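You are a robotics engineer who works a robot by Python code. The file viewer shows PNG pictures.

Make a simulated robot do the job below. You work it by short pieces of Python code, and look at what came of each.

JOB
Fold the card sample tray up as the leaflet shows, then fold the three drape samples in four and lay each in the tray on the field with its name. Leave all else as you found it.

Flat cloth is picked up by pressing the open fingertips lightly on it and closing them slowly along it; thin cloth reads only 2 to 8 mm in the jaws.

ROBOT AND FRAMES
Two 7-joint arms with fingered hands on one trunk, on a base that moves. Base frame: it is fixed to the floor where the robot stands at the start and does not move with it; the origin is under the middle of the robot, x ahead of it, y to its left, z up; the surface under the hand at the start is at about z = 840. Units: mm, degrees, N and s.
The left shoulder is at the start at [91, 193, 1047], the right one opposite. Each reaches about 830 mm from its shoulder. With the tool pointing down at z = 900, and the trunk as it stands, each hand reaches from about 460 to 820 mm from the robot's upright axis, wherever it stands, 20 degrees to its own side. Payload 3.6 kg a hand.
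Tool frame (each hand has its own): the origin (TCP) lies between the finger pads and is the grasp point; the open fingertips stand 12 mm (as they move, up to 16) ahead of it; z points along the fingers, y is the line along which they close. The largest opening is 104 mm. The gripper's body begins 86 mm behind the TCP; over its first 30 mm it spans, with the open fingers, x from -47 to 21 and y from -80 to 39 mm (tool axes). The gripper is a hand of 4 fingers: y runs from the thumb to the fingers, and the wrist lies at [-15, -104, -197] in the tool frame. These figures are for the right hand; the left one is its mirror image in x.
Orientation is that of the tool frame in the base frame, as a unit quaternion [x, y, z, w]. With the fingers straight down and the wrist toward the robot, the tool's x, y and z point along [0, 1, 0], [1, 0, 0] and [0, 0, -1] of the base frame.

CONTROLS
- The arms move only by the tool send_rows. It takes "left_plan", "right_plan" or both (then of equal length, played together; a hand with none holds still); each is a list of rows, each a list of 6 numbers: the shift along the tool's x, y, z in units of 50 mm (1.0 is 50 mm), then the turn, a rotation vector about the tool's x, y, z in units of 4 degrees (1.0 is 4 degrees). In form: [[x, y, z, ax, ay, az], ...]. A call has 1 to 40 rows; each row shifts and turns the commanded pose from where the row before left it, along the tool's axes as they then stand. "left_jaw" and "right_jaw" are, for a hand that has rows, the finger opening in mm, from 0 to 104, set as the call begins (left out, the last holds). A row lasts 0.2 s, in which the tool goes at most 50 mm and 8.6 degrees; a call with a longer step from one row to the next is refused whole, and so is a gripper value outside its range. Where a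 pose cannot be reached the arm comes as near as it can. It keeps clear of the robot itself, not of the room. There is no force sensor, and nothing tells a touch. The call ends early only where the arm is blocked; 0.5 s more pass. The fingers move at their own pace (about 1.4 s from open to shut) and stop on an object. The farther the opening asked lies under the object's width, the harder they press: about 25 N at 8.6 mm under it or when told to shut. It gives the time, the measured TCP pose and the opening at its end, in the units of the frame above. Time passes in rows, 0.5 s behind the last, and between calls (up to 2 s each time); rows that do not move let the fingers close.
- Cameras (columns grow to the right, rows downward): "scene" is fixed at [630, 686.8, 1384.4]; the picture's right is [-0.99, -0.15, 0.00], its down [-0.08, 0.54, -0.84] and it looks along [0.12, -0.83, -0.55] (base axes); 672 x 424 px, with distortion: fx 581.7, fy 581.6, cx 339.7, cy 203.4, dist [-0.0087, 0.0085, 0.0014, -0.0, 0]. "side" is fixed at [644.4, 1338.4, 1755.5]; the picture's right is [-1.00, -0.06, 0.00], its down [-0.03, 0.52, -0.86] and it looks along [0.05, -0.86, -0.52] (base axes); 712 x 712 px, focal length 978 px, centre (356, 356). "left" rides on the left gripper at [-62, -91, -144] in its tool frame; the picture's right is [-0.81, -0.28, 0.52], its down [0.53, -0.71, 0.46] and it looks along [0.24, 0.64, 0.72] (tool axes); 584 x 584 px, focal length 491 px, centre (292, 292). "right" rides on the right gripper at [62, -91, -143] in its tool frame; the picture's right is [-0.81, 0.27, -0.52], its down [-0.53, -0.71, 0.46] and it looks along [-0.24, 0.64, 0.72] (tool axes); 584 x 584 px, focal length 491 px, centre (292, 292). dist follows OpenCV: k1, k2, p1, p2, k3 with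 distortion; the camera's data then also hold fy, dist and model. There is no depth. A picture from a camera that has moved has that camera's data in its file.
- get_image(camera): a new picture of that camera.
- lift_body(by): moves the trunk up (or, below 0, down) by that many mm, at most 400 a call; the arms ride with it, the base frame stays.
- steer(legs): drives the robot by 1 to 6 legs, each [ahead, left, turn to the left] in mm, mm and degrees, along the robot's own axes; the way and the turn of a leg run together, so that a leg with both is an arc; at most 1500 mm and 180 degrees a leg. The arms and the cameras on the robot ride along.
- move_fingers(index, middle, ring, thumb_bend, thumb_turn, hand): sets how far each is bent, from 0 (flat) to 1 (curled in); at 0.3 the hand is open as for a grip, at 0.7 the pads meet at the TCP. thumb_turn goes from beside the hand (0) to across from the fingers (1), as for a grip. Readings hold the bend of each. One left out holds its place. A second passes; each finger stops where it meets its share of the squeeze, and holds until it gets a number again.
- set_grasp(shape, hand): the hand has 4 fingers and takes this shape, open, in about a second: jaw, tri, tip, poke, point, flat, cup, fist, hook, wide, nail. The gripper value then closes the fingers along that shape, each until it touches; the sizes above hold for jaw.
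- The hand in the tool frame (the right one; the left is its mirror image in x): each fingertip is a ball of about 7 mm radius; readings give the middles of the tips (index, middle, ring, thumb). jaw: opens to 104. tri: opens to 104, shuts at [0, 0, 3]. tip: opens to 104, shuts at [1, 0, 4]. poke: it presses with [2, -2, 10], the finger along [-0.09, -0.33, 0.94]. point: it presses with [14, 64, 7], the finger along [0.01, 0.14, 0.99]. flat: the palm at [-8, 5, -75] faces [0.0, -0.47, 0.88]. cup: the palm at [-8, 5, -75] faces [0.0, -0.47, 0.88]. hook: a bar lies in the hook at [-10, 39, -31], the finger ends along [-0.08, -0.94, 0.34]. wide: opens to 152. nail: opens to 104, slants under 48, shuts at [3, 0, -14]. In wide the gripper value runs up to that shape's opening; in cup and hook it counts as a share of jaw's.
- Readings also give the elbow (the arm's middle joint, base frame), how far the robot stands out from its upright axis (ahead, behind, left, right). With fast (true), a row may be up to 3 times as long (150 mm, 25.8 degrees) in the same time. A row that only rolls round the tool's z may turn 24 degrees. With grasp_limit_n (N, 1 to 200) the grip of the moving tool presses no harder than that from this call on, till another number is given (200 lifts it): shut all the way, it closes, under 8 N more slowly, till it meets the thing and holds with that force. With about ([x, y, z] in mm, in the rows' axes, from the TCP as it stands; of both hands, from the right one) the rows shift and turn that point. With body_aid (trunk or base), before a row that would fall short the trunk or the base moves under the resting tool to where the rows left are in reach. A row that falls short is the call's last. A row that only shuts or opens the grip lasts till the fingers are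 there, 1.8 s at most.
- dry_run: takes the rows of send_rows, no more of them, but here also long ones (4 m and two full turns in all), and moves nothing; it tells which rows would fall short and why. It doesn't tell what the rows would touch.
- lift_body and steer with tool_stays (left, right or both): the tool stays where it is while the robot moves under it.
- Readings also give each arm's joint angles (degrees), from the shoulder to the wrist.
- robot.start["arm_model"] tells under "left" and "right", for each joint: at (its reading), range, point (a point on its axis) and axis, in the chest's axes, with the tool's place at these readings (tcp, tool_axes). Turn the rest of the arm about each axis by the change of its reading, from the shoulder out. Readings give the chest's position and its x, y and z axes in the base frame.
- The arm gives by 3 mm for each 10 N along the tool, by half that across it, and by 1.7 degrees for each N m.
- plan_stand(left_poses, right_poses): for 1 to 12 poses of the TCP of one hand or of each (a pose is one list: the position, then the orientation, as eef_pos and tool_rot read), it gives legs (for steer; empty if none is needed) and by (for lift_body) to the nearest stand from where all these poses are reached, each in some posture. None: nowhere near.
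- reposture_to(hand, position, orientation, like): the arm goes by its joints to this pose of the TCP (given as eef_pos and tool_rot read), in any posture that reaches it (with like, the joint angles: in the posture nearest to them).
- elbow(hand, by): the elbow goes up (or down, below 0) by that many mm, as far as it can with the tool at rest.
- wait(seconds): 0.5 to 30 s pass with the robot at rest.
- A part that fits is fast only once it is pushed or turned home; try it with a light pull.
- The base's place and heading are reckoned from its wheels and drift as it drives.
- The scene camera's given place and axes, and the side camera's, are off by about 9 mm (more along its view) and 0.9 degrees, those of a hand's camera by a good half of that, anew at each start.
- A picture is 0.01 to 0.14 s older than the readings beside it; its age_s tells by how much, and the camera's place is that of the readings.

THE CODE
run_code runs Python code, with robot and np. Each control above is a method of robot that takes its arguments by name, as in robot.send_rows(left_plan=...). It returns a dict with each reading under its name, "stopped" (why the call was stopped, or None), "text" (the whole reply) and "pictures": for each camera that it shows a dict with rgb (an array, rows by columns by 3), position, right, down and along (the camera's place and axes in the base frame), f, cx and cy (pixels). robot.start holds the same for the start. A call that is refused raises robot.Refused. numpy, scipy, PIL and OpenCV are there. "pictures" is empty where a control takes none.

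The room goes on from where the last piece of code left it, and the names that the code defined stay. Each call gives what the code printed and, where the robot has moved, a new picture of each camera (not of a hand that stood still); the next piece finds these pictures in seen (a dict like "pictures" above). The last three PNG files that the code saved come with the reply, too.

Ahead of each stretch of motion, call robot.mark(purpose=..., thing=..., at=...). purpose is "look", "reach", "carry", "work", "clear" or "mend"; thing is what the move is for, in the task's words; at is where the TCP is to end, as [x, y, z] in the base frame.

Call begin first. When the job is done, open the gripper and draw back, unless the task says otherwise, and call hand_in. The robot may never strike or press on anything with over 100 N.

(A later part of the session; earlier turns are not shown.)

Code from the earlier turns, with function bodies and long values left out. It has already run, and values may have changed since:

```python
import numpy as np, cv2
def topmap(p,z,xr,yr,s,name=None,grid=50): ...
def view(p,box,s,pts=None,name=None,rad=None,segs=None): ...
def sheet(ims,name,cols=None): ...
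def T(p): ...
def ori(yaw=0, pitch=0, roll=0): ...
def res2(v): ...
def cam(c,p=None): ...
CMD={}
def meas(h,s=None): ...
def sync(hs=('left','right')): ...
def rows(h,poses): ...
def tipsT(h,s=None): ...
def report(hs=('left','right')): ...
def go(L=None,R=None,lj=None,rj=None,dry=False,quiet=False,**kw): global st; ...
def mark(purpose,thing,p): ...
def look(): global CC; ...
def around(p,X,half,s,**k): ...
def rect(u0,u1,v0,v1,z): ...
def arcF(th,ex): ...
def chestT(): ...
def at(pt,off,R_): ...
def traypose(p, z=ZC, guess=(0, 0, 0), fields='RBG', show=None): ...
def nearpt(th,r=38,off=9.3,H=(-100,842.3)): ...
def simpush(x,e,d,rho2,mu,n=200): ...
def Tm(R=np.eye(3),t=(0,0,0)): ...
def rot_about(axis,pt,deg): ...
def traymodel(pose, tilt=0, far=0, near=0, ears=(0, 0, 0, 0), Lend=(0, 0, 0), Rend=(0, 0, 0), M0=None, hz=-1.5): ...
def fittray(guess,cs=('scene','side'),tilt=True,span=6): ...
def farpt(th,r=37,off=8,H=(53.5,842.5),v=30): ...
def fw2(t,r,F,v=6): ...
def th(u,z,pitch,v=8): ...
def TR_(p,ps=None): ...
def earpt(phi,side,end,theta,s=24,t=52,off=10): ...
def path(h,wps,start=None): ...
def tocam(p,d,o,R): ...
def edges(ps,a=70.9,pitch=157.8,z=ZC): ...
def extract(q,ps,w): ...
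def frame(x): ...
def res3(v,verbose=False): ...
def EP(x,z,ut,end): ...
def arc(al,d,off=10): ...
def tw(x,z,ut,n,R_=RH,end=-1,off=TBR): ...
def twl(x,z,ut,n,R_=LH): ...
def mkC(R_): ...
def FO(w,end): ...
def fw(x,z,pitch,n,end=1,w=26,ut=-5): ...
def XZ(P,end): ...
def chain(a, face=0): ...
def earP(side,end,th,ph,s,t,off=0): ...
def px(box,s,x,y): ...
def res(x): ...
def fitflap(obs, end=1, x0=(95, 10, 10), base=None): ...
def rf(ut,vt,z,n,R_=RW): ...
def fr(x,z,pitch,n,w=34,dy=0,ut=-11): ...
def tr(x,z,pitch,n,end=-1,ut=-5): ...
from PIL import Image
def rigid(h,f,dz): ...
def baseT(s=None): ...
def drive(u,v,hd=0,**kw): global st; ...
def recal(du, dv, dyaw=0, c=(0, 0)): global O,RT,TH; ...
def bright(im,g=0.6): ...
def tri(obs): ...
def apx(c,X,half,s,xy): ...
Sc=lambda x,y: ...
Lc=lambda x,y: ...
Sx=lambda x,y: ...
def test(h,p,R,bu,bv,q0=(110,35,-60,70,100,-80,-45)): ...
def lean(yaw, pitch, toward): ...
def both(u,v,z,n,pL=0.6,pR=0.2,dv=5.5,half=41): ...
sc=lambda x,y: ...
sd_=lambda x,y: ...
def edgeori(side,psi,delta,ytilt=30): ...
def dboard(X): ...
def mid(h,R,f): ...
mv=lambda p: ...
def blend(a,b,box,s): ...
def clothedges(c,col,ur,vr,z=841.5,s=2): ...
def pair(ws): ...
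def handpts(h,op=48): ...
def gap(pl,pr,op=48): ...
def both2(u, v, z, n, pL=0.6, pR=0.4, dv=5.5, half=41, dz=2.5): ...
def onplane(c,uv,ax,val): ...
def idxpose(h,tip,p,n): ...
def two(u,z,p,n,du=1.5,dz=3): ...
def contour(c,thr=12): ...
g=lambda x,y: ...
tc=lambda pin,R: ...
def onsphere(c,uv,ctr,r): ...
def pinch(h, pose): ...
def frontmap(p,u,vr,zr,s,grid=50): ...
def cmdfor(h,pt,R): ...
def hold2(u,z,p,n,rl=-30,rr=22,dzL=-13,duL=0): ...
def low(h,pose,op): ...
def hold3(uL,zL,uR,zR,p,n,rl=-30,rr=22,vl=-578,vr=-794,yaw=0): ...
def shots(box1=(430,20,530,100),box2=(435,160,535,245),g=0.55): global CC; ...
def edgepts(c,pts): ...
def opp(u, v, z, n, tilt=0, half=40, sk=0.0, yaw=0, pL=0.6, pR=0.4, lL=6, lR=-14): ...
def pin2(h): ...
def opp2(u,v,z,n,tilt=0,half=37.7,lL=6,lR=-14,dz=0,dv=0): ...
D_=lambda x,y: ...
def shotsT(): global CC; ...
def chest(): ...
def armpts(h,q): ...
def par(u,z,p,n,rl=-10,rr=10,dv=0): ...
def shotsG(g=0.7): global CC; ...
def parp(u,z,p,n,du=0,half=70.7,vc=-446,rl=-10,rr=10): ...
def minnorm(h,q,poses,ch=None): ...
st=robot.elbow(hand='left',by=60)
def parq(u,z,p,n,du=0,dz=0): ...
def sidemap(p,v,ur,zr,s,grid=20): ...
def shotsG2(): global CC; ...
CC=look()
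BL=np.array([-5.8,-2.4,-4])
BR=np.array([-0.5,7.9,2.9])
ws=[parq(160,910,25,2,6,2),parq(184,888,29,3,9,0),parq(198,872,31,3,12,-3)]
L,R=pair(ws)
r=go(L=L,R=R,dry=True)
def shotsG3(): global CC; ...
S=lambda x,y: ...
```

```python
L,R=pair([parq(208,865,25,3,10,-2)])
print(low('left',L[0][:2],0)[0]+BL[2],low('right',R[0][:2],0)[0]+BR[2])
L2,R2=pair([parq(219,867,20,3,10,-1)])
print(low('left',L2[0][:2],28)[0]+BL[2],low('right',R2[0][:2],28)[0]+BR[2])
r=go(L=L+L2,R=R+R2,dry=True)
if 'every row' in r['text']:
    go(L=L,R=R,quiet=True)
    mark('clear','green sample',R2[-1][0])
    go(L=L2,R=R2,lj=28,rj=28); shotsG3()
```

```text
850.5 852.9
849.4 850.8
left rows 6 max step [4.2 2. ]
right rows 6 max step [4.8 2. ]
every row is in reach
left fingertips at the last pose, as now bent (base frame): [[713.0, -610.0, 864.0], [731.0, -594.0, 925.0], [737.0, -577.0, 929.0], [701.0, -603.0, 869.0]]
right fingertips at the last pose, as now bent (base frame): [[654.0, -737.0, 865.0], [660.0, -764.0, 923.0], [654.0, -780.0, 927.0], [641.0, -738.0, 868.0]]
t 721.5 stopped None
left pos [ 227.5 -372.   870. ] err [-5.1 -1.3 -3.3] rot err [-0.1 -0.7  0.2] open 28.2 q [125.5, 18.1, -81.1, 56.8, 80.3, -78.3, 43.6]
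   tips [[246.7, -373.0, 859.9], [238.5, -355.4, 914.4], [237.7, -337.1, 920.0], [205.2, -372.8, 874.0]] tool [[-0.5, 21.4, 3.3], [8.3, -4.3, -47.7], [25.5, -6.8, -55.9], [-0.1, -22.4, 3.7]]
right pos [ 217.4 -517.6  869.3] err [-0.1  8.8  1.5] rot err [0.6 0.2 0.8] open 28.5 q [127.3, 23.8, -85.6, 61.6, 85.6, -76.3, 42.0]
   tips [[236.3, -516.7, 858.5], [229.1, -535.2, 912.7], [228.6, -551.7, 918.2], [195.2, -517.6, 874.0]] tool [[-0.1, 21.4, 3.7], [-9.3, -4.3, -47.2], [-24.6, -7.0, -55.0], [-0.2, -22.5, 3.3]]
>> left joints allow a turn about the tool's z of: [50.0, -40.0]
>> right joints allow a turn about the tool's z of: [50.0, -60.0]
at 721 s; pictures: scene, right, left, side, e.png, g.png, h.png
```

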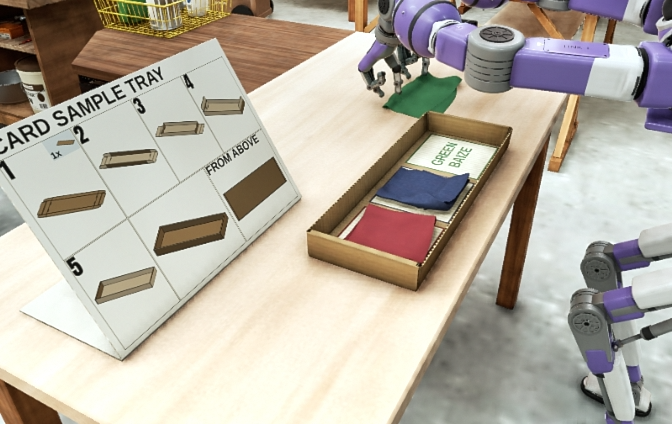

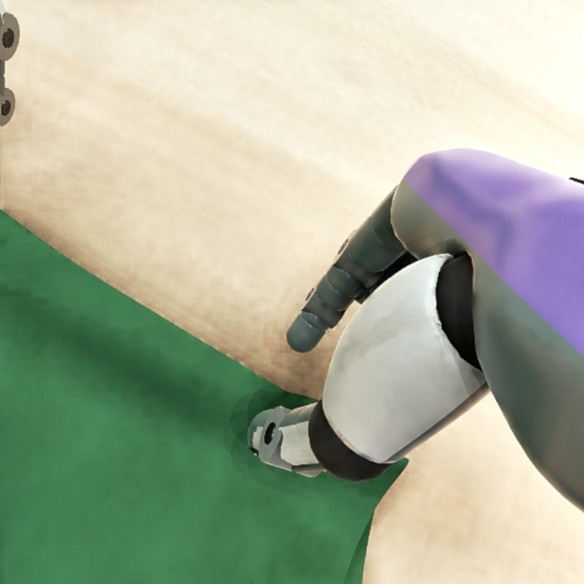

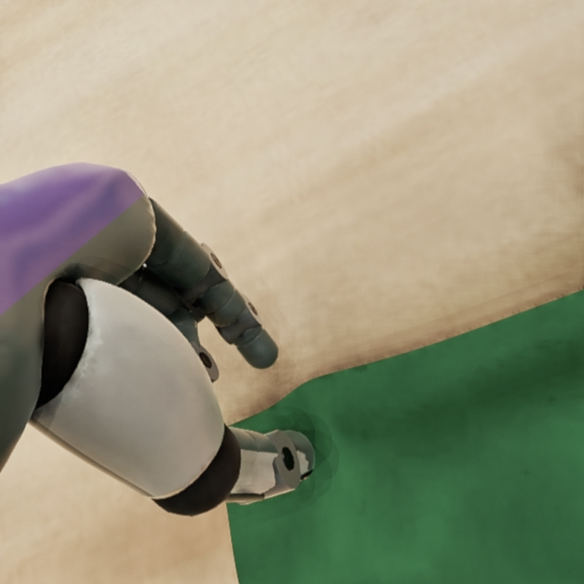

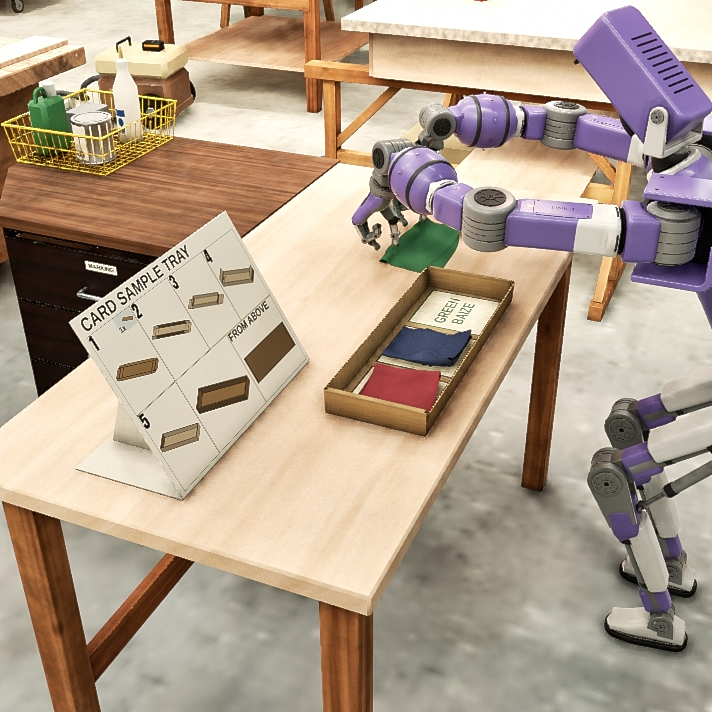

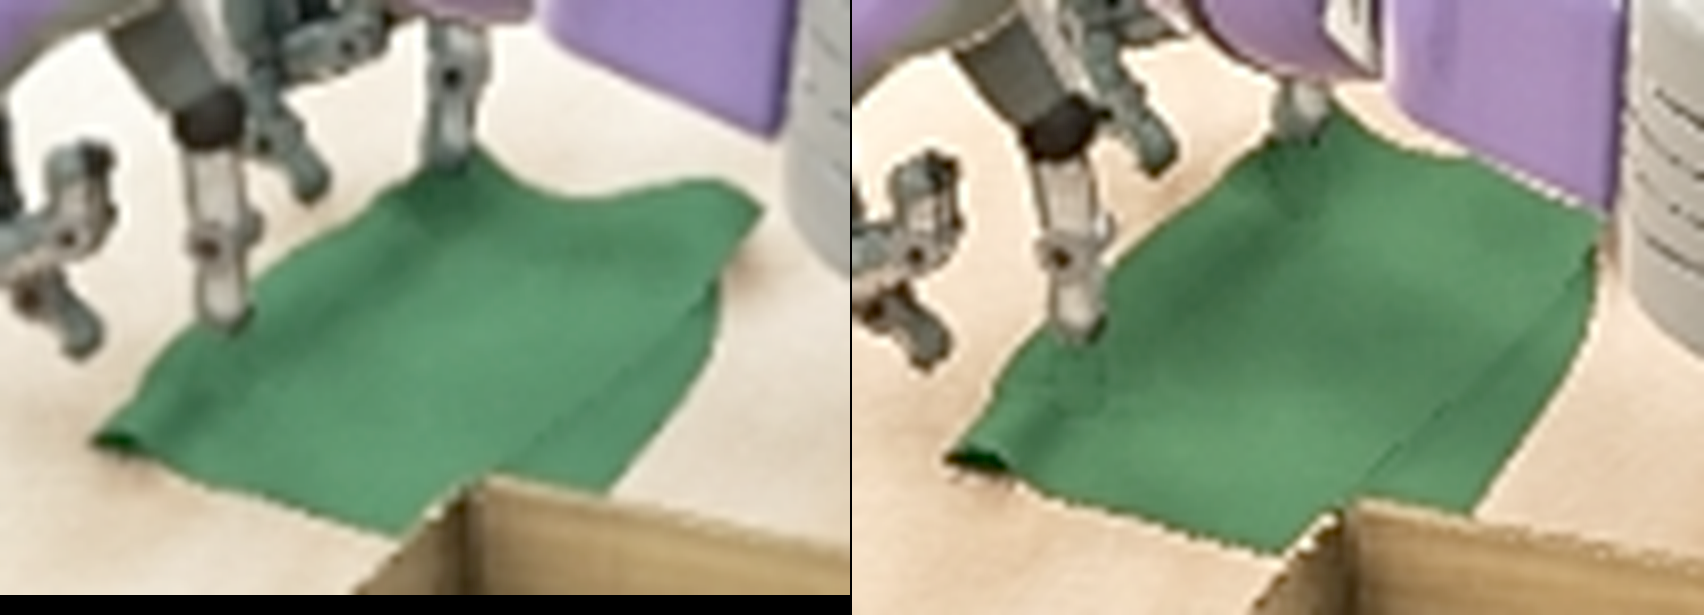

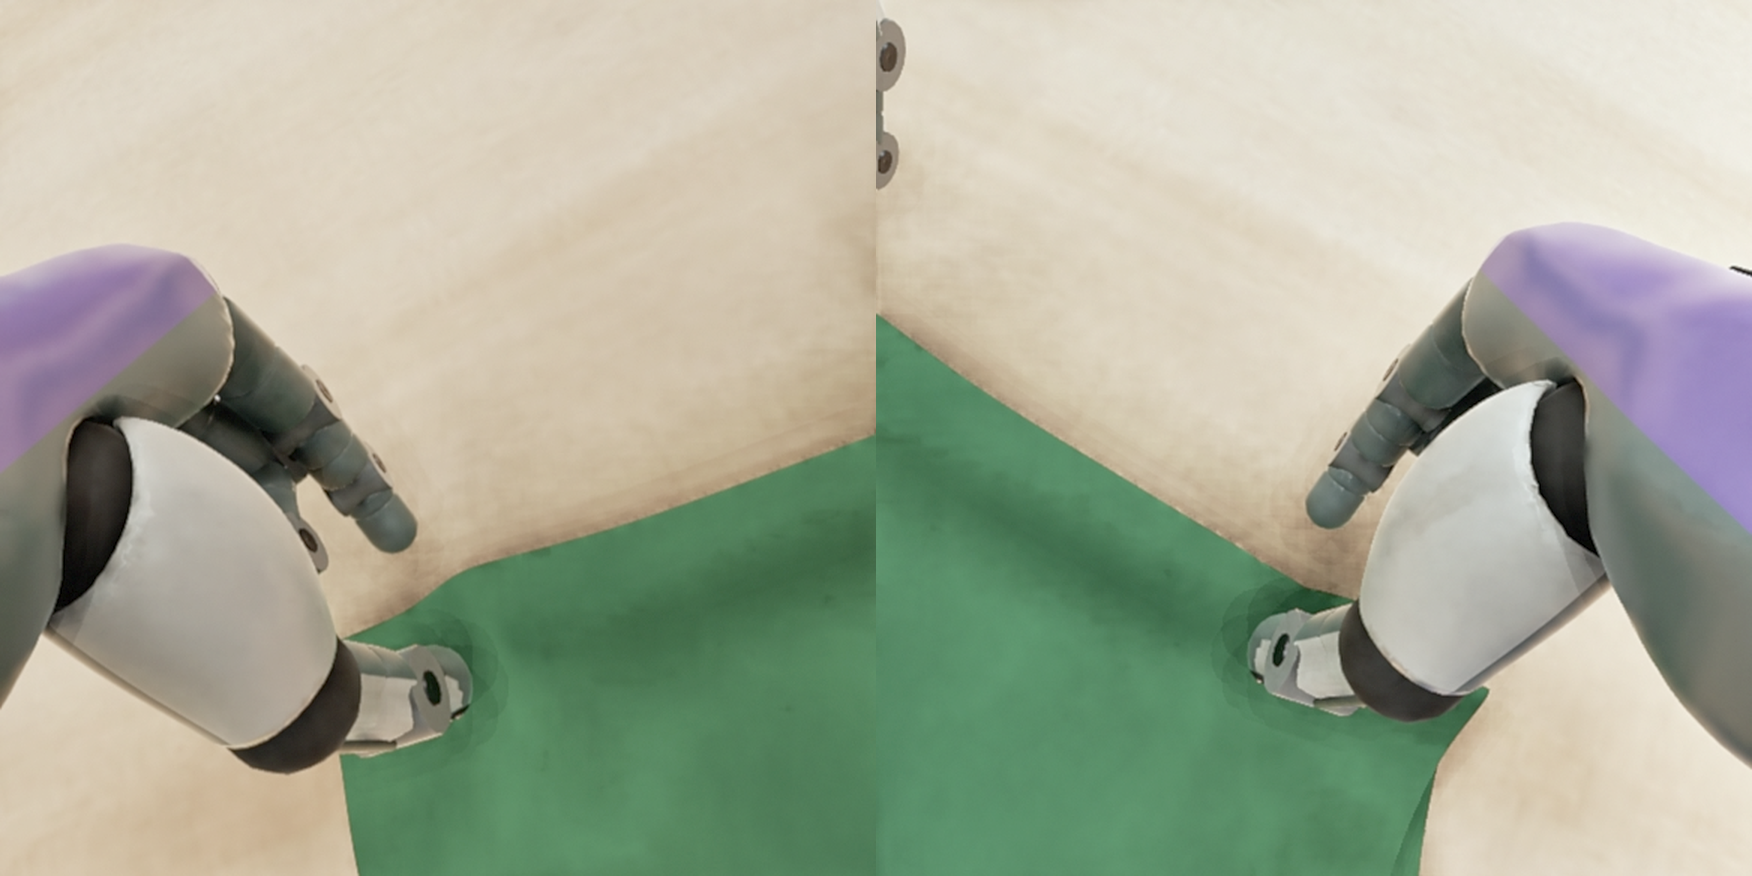

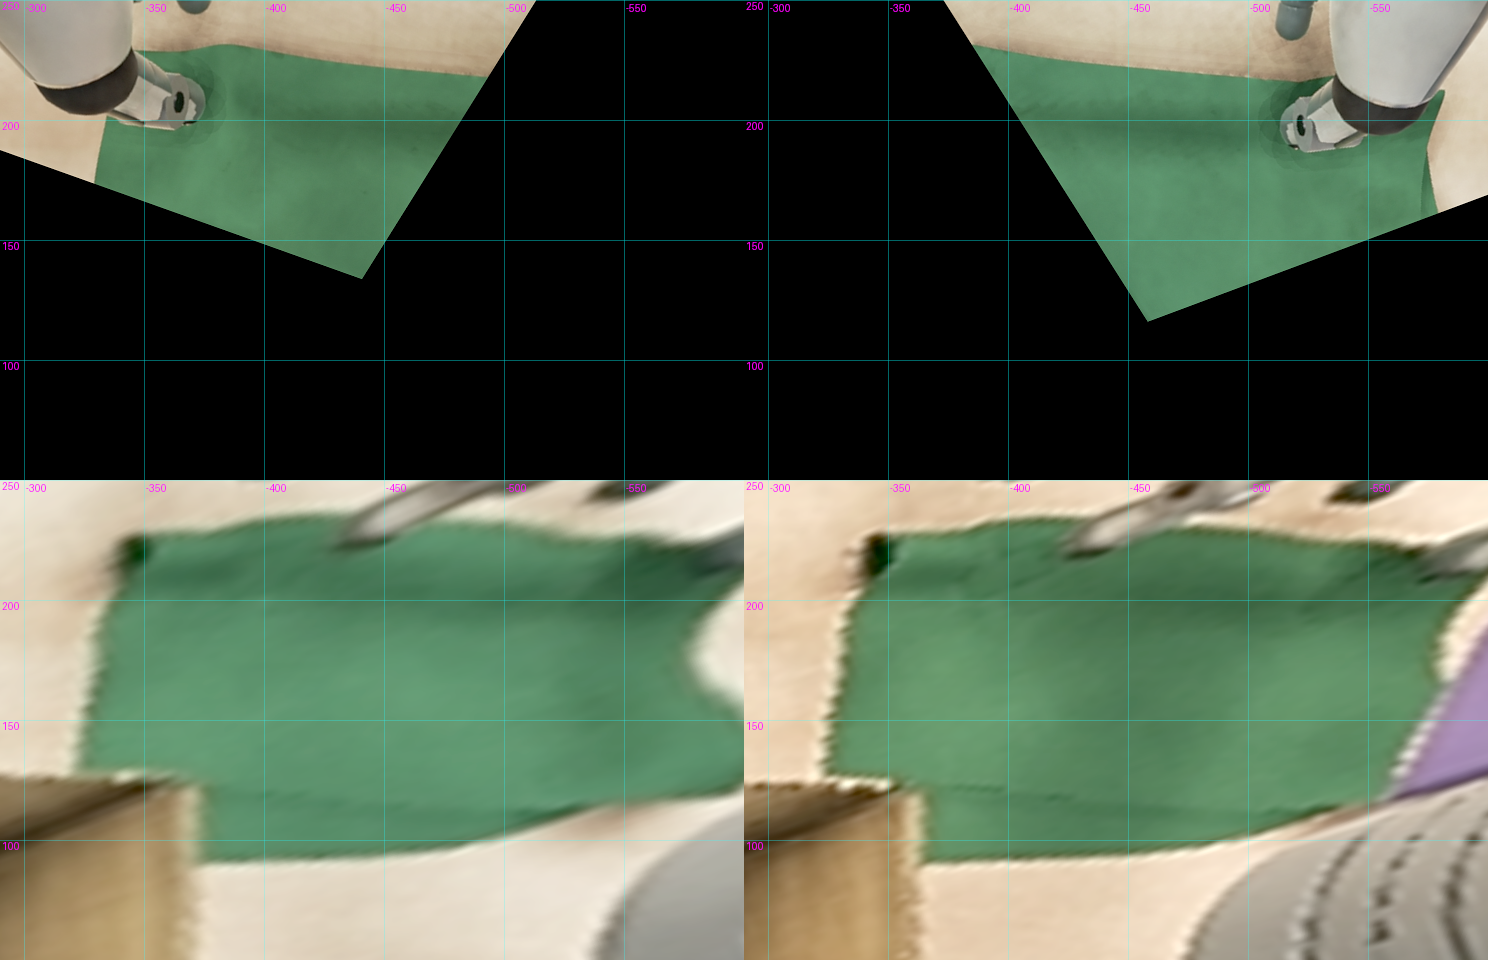

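```python
S=lambda x,y:(372+x/8.5-.5,55+y/8.5-.5)
for v in (-560,-570,-580): print(onplane('scene',S(763,208),1,v),onplane('scene',S(715,180),1,v),onplane('scene',S(590,198),1,v))
Rg=ori(30,-32,8)
cor=np.array([112,-570,857.])
pre=cor-Rg[:,2]*45+[-12,-8,8]
R=[(CMD['right'][0]+[-4,-4,32],ori(3,14,10),3),(np.array([130,-590,925.]),mid('right',Rg,0.6),5),(pre,Rg,5)]
L=[(CMD['left'][0]+[-2,3,32],ori(0,16,-10),3),(np.array([190,-335,985.]),ori(-8,2,-15),6)]
print(pre,low('right',(pre,Rg),36))
Q=minnorm('right',st['right_joint angles'],path('right',R)); print(Q[-1].round(0),armpts('right',Q[-1])[0][3:7])
r=go(L=L,R=R,dry=True)
```

```text
[ 109.5 -560.   857. ] [ 124.8 -560.   863. ] [ 162.3 -560.   851.1]
[ 112.4 -570.   853.1] [ 127.7 -570.   859.2] [ 165.6 -570.   847.2]
[ 115.2 -580.   849.3] [ 130.7 -580.   855.4] [ 168.8 -580.   843.3]
[  82.68081481 -595.23088269  902.79077277] (877.0, array([  0., -25.,   3.,  10.]))
[111.  80. -82. 128.  52. -21.  42.] [array([-274., -923., 1030.]), array([-191., -874., 1022.]), array([ -62., -727., 1011.]), array([ -20., -696.,  992.])]
left rows 13 max step [18.5  2.7]
right rows 13 max step [27.6  5.8]
every row is in reach
left fingertips at the last pose, as now bent (base frame): [[699.0, -568.0, 978.0], [687.0, -538.0, 1026.0], [693.0, -520.0, 1030.0], [660.0, -547.0, 980.0]]
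right fingertips at the last pose, as now bent (base frame): [[519.0, -756.0, 912.0], [476.0, -781.0, 940.0], [473.0, -798.0, 943.0], [483.0, -763.0, 890.0]]
at 721 s; pictures: scene, side
```

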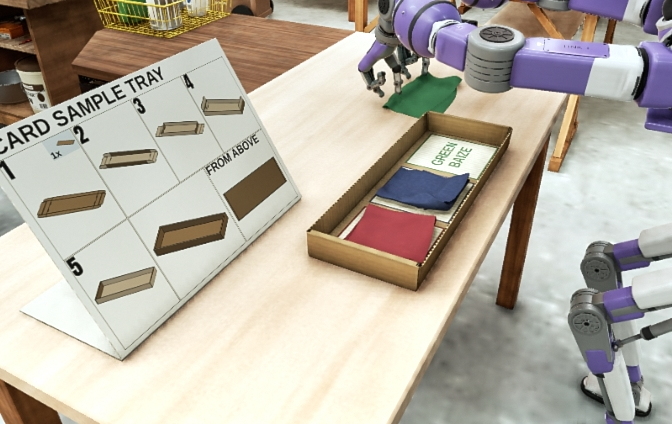

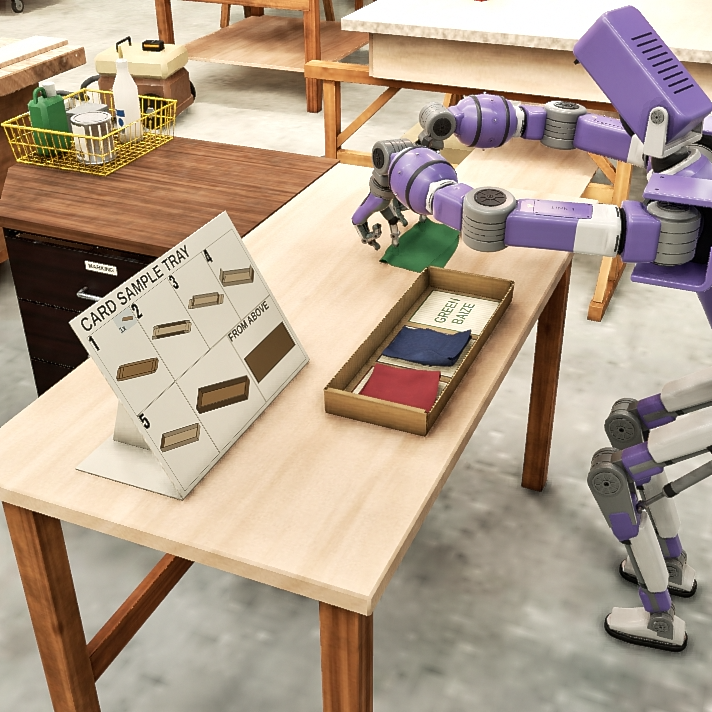

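```python
mark('mend','green sample',cor)
go(L=L,R=R,lj=28,rj=28)
CC=look()
sheet([bright(view(CC['scene'],(372,55,482,125),7.7),0.7),bright(view(CC['side'],(368,205,482,280),7.4),0.7)],'e.png')
sheet([bright(Image.fromarray(CC[k]['rgb']).resize((876,876),Image.LANCZOS),0.7) for k in('left','right')],'g.png')
sheet([bright(topmap(CC[k],843,(50,250),(-600,-290),2.4),0.7) for k in ('left','right','scene','side')],'h.png',2)
```

```text
t 724.7 stopped None
left pos [ 182.3 -335.5  982.8] err [-7.7 -0.5 -2.2] rot err [ 0.  -0.6  0.5] open 27.5 q [130.6, 39.4, -74.4, 90.3, 78.3, -74.0, 49.4]
   tips [[203.5, -339.6, 978.6], [182.0, -315.5, 1026.0], [181.8, -296.0, 1030.4], [159.9, -333.6, 979.8]] tool [[-0.3, 21.6, 3.9], [8.0, -4.0, -46.7], [25.5, -6.8, -55.9], [-0.1, -22.4, 3.7]]
right pos [  82.9 -588.8  902.7] err [ 0.2  6.4 -0.1] rot err [0.4 0.1 0.4] open 28.6 q [109.5, 78.6, -79.8, 128.4, 51.8, -21.6, 42.3]
   tips [[100.1, -578.4, 911.0], [67.0, -616.7, 938.8], [70.7, -633.4, 942.0], [67.8, -597.3, 887.9]] tool [[-0.1, 21.4, 3.7], [-9.3, -4.3, -47.2], [-24.6, -7.0, -55.0], [-0.2, -22.5, 3.3]]
>> left joints allow a turn about the tool's z of: [90.0, -110.0]
>> right joints allow a turn about the tool's z of: [130.0, 0.0]
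at 725 s; pictures: scene, right, left, side, e.png, g.png, h.png
```

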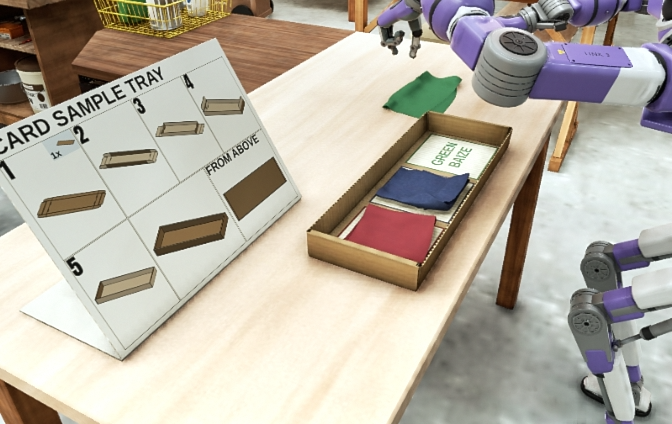

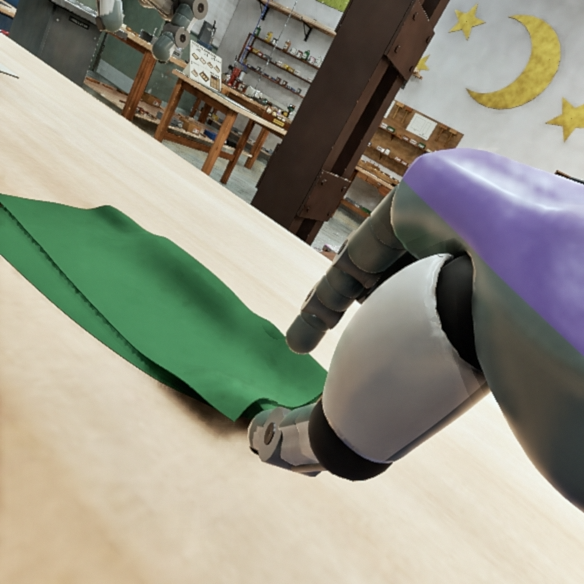

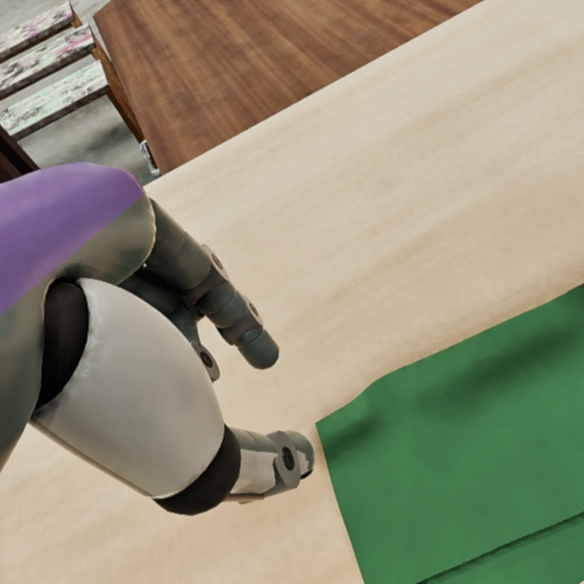

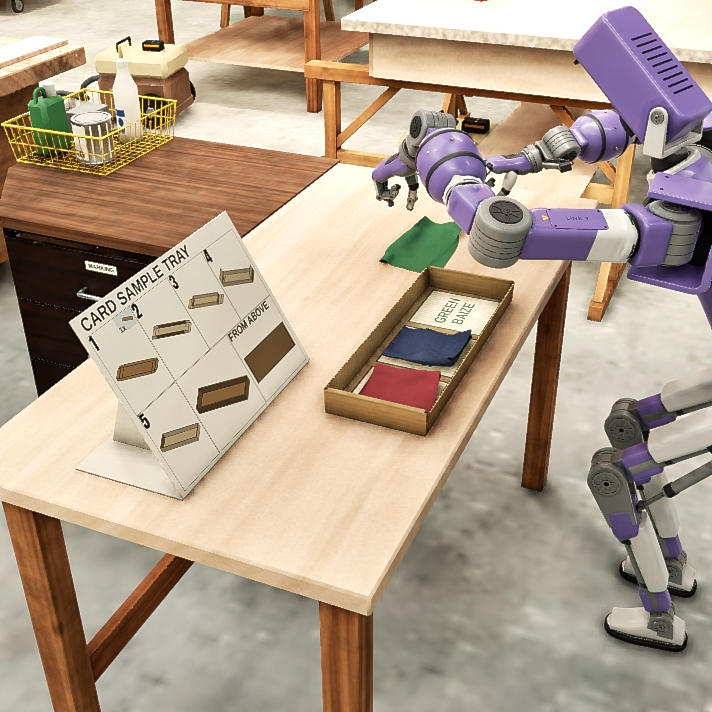

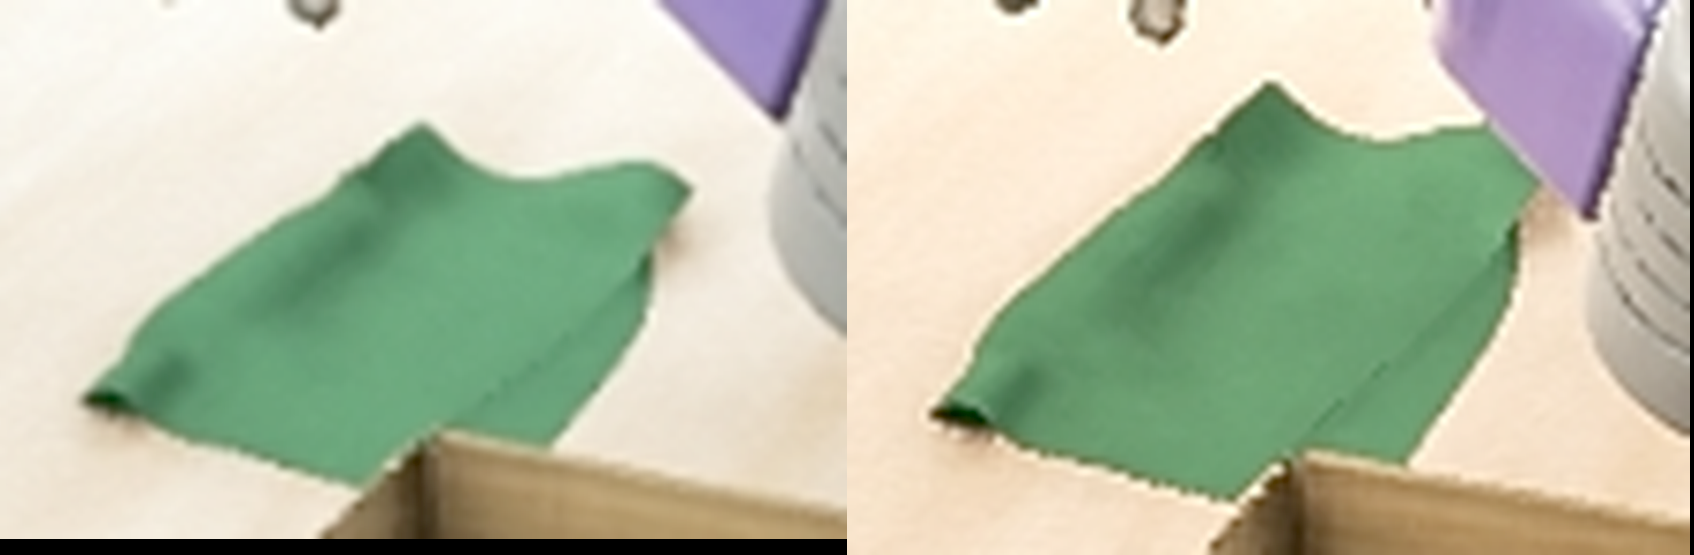

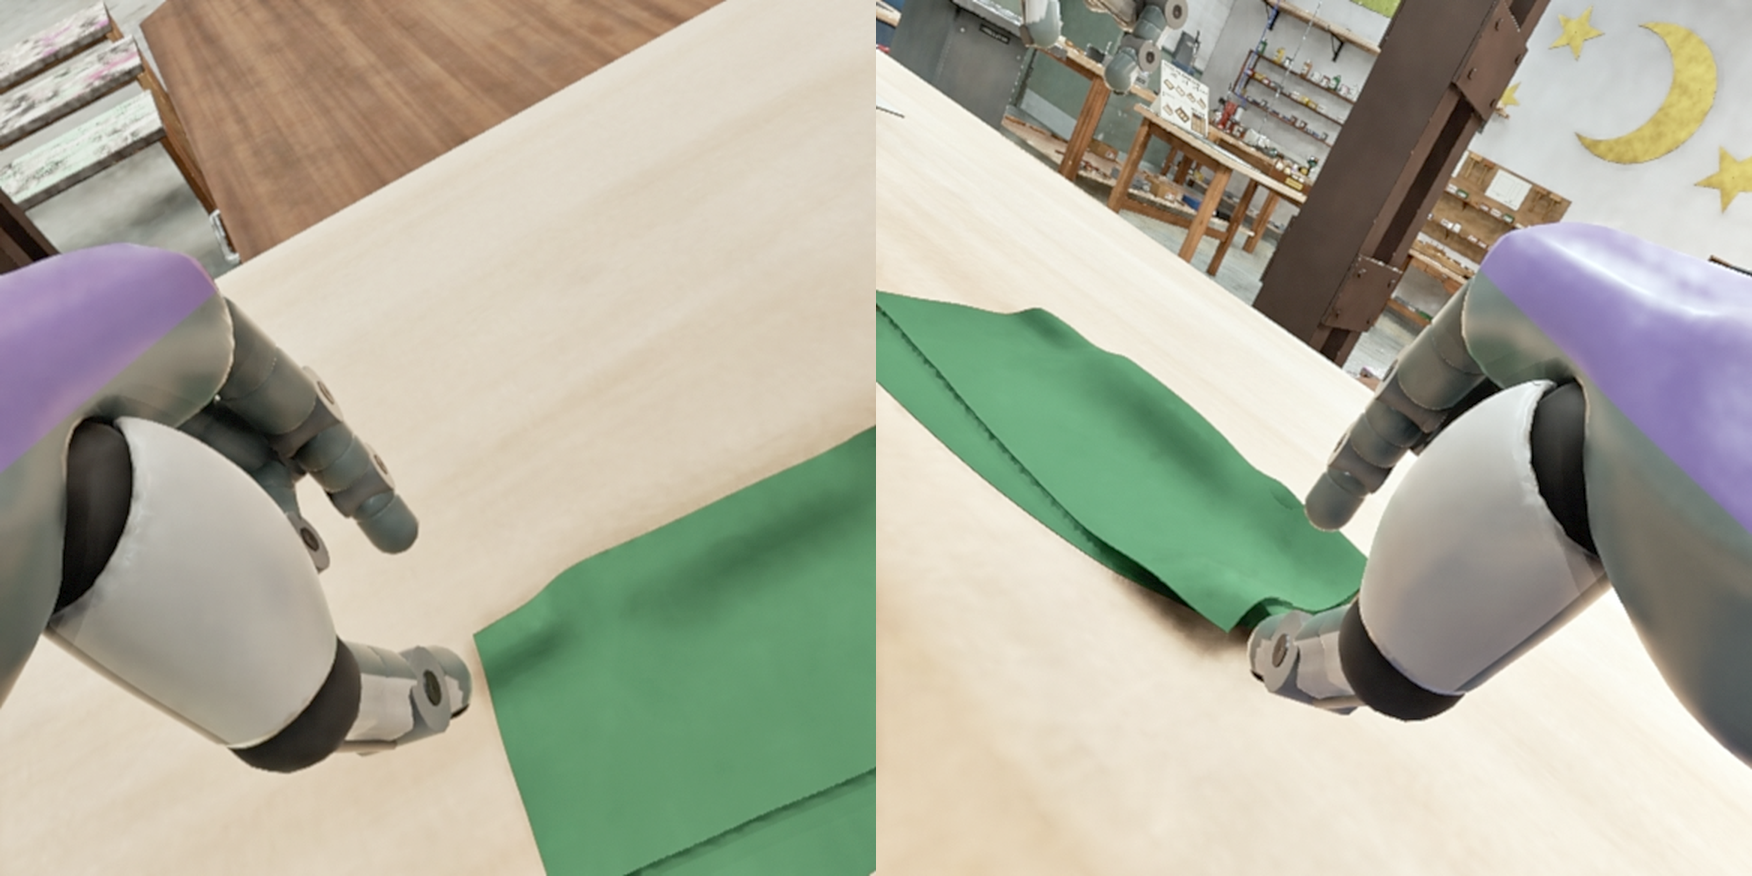

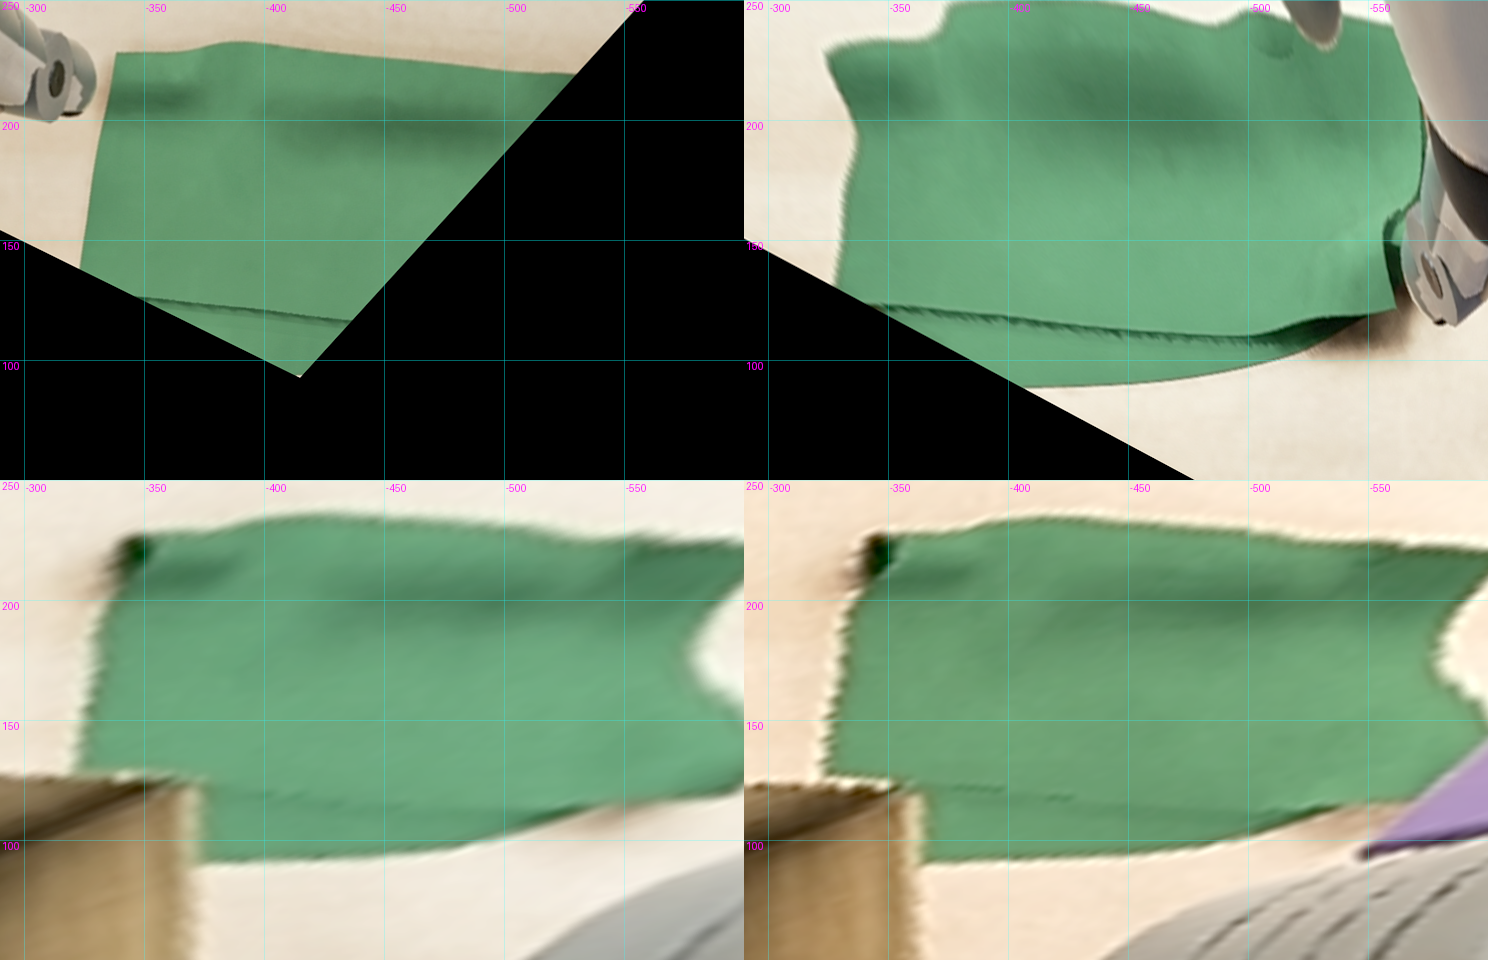

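```python
S=lambda x,y:(372+x/7.7-.5,55+y/7.7-.5)
print('corner',tri([(CC['scene'],S(693,188)),(CC['right'],(235.5,421))]))
print('arch',tri([(CC['scene'],S(652,162)),(CC['right'],(253,402))]))
print('edge',tri([(CC['scene'],S(655,245)),(CC['right'],(185,384))]))
bright(view(CC['right'],(130,340,330,480),7),0.55).save('e.png')
```

```text
corner (array([ 110.2, -567. ,  853.5]), [0.5, 2.8])
arch (array([ 123.8, -565.2,  859.8]), [0.9, 4.5])
edge (array([ 111.7, -533.2,  846.6]), [0.0, 0.1])
at 725 s; pictures: e.png
```

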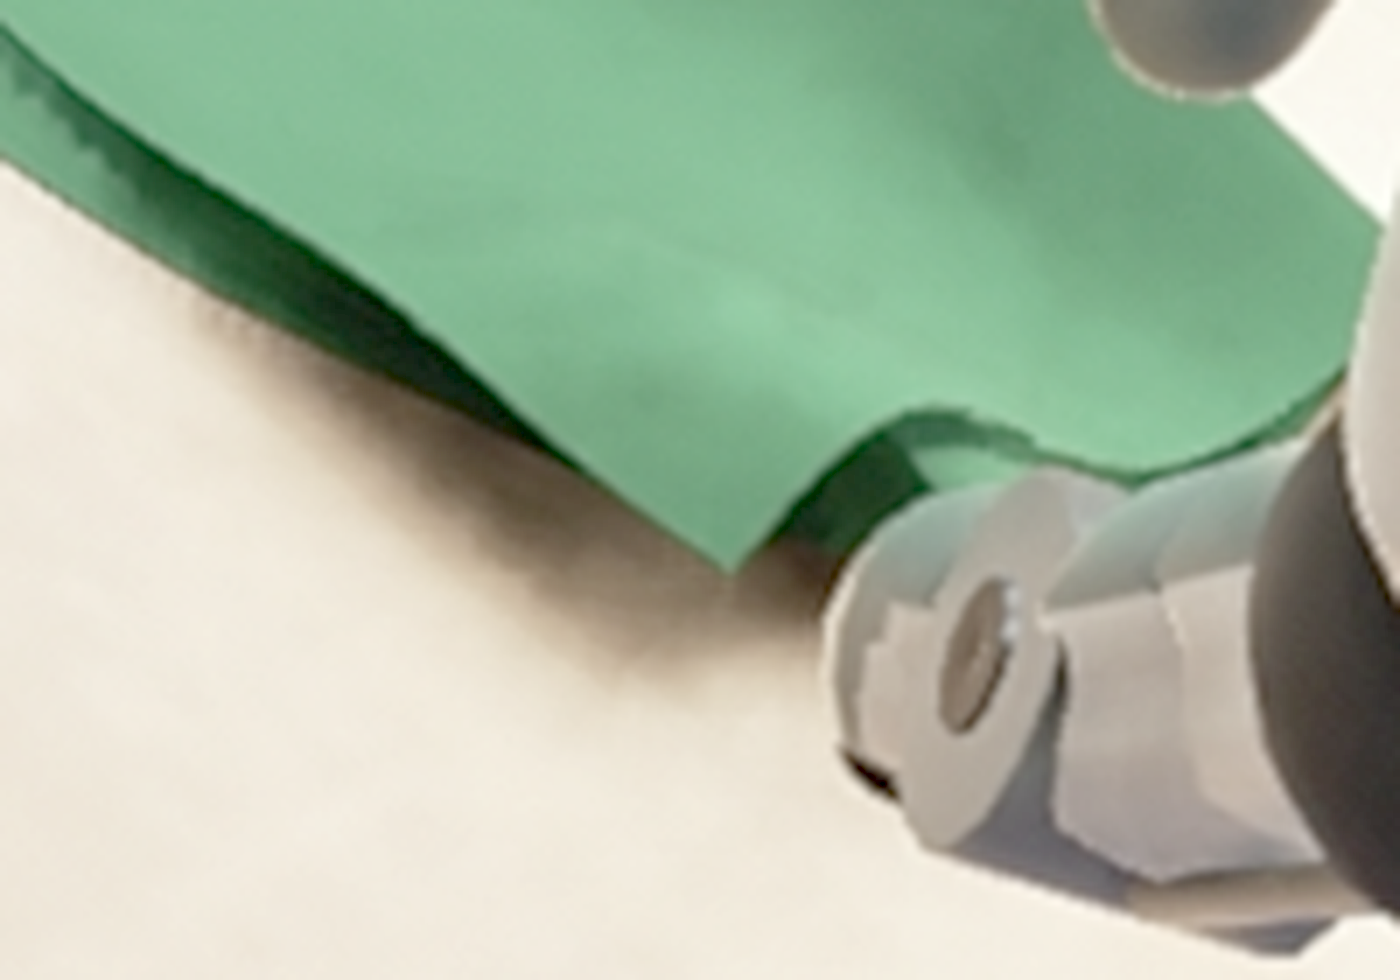

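```python
Rg=ori(35,-42,6); BR=np.array([0.2,6.4,-0.1])
def thumbpose(pt,op,R=Rg,B=None): return np.array(pt,float)-R@np.array([0,-(op/2+8),3.3])-(BR if B is None else B)
dirn=np.array([np.cos(np.radians(35)),np.sin(np.radians(35)),0])
tipc=np.array([110.2,-567,853.5])
t0=np.r_[(tipc-dirn*17)[:2],849.3]; t1=np.r_[(tipc+dirn*4)[:2],849.3]
R=[(thumbpose(t0+[-8,-6,12],18),mid('right',Rg,0.8),3),(thumbpose(t0,18),Rg,3)]
A=handpts('right',18); a=R[-1][0]+BR+A[:,:3]@Rg.T; k=np.argsort(a[:,2]-A[:,3])[:8]; print(np.c_[A[k].round(0),(a[k,2]-A[k,3]).round(0)])
Q=minnorm('right',st['right_joint angles'],path('right',R)); print(Q[-1].round(0),armpts('right',Q[-1])[0][3:7])
r=go(R=R+[(thumbpose(t1,18),Rg,3)],dry=True)
if 'every row' in r['text']:
    go(R=R,rj=18)
    CC=look()
    bright(view(CC['right'],(130,280,360,480),5,pts=[tipsT('right')[0],tipsT('right')[3]]),0.55).save('e.png')
    sheet([bright(view(CC['scene'],(430,55,500,105),11),0.7),bright(view(CC['side'],(430,200,500,255),11),0.7)],'g.png')
```

```text
[[  0. -16.   3.  10. 840.]
 [  0. -19.  -3.  10. 843.]
 [  0. -22. -10.  10. 846.]
 [  0. -25. -16.  10. 848.]
 [  0. -34. -35.  17. 849.]
 [  0. -28. -22.  10. 851.]
 [  0. -31. -29.  10. 854.]
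 [  0. -37. -44.  17. 854.]]
[ 84.  73. -65. 121.  17.  -8.  61.] [array([-262., -913.,  979.]), array([-179., -867.,  960.]), array([ -45., -726.,  938.]), array([  -4., -691.,  928.])]
right rows 9 max step [12.9  2.9]
every row is in reach
right fingertips at the last pose, as now bent (base frame): [[564.0, -740.0, 876.0], [518.0, -768.0, 896.0], [516.0, -785.0, 898.0], [533.0, -748.0, 847.0]]
t 726.4 stopped None
right pos [ 104.  -571.1  864.3] err [-0.8  6.3  1.1] rot err [0.4 0.3 0.6] open 17.7 q [84.8, 72.3, -64.8, 121.3, 20.1, -8.1, 58.7]
   tips [[115.3, -562.4, 871.9], [84.9, -602.7, 895.5], [89.2, -619.3, 898.1], [95.0, -577.9, 850.3]] tool [[0.2, 15.7, 3.9], [-9.3, -4.3, -47.2], [-24.6, -7.0, -55.0], [-0.7, -17.7, 2.8]]
>> right joints allow a turn about the tool's z of: [150.0, -290.0]
at 726 s; pictures: scene, right, side, e.png, g.png
```

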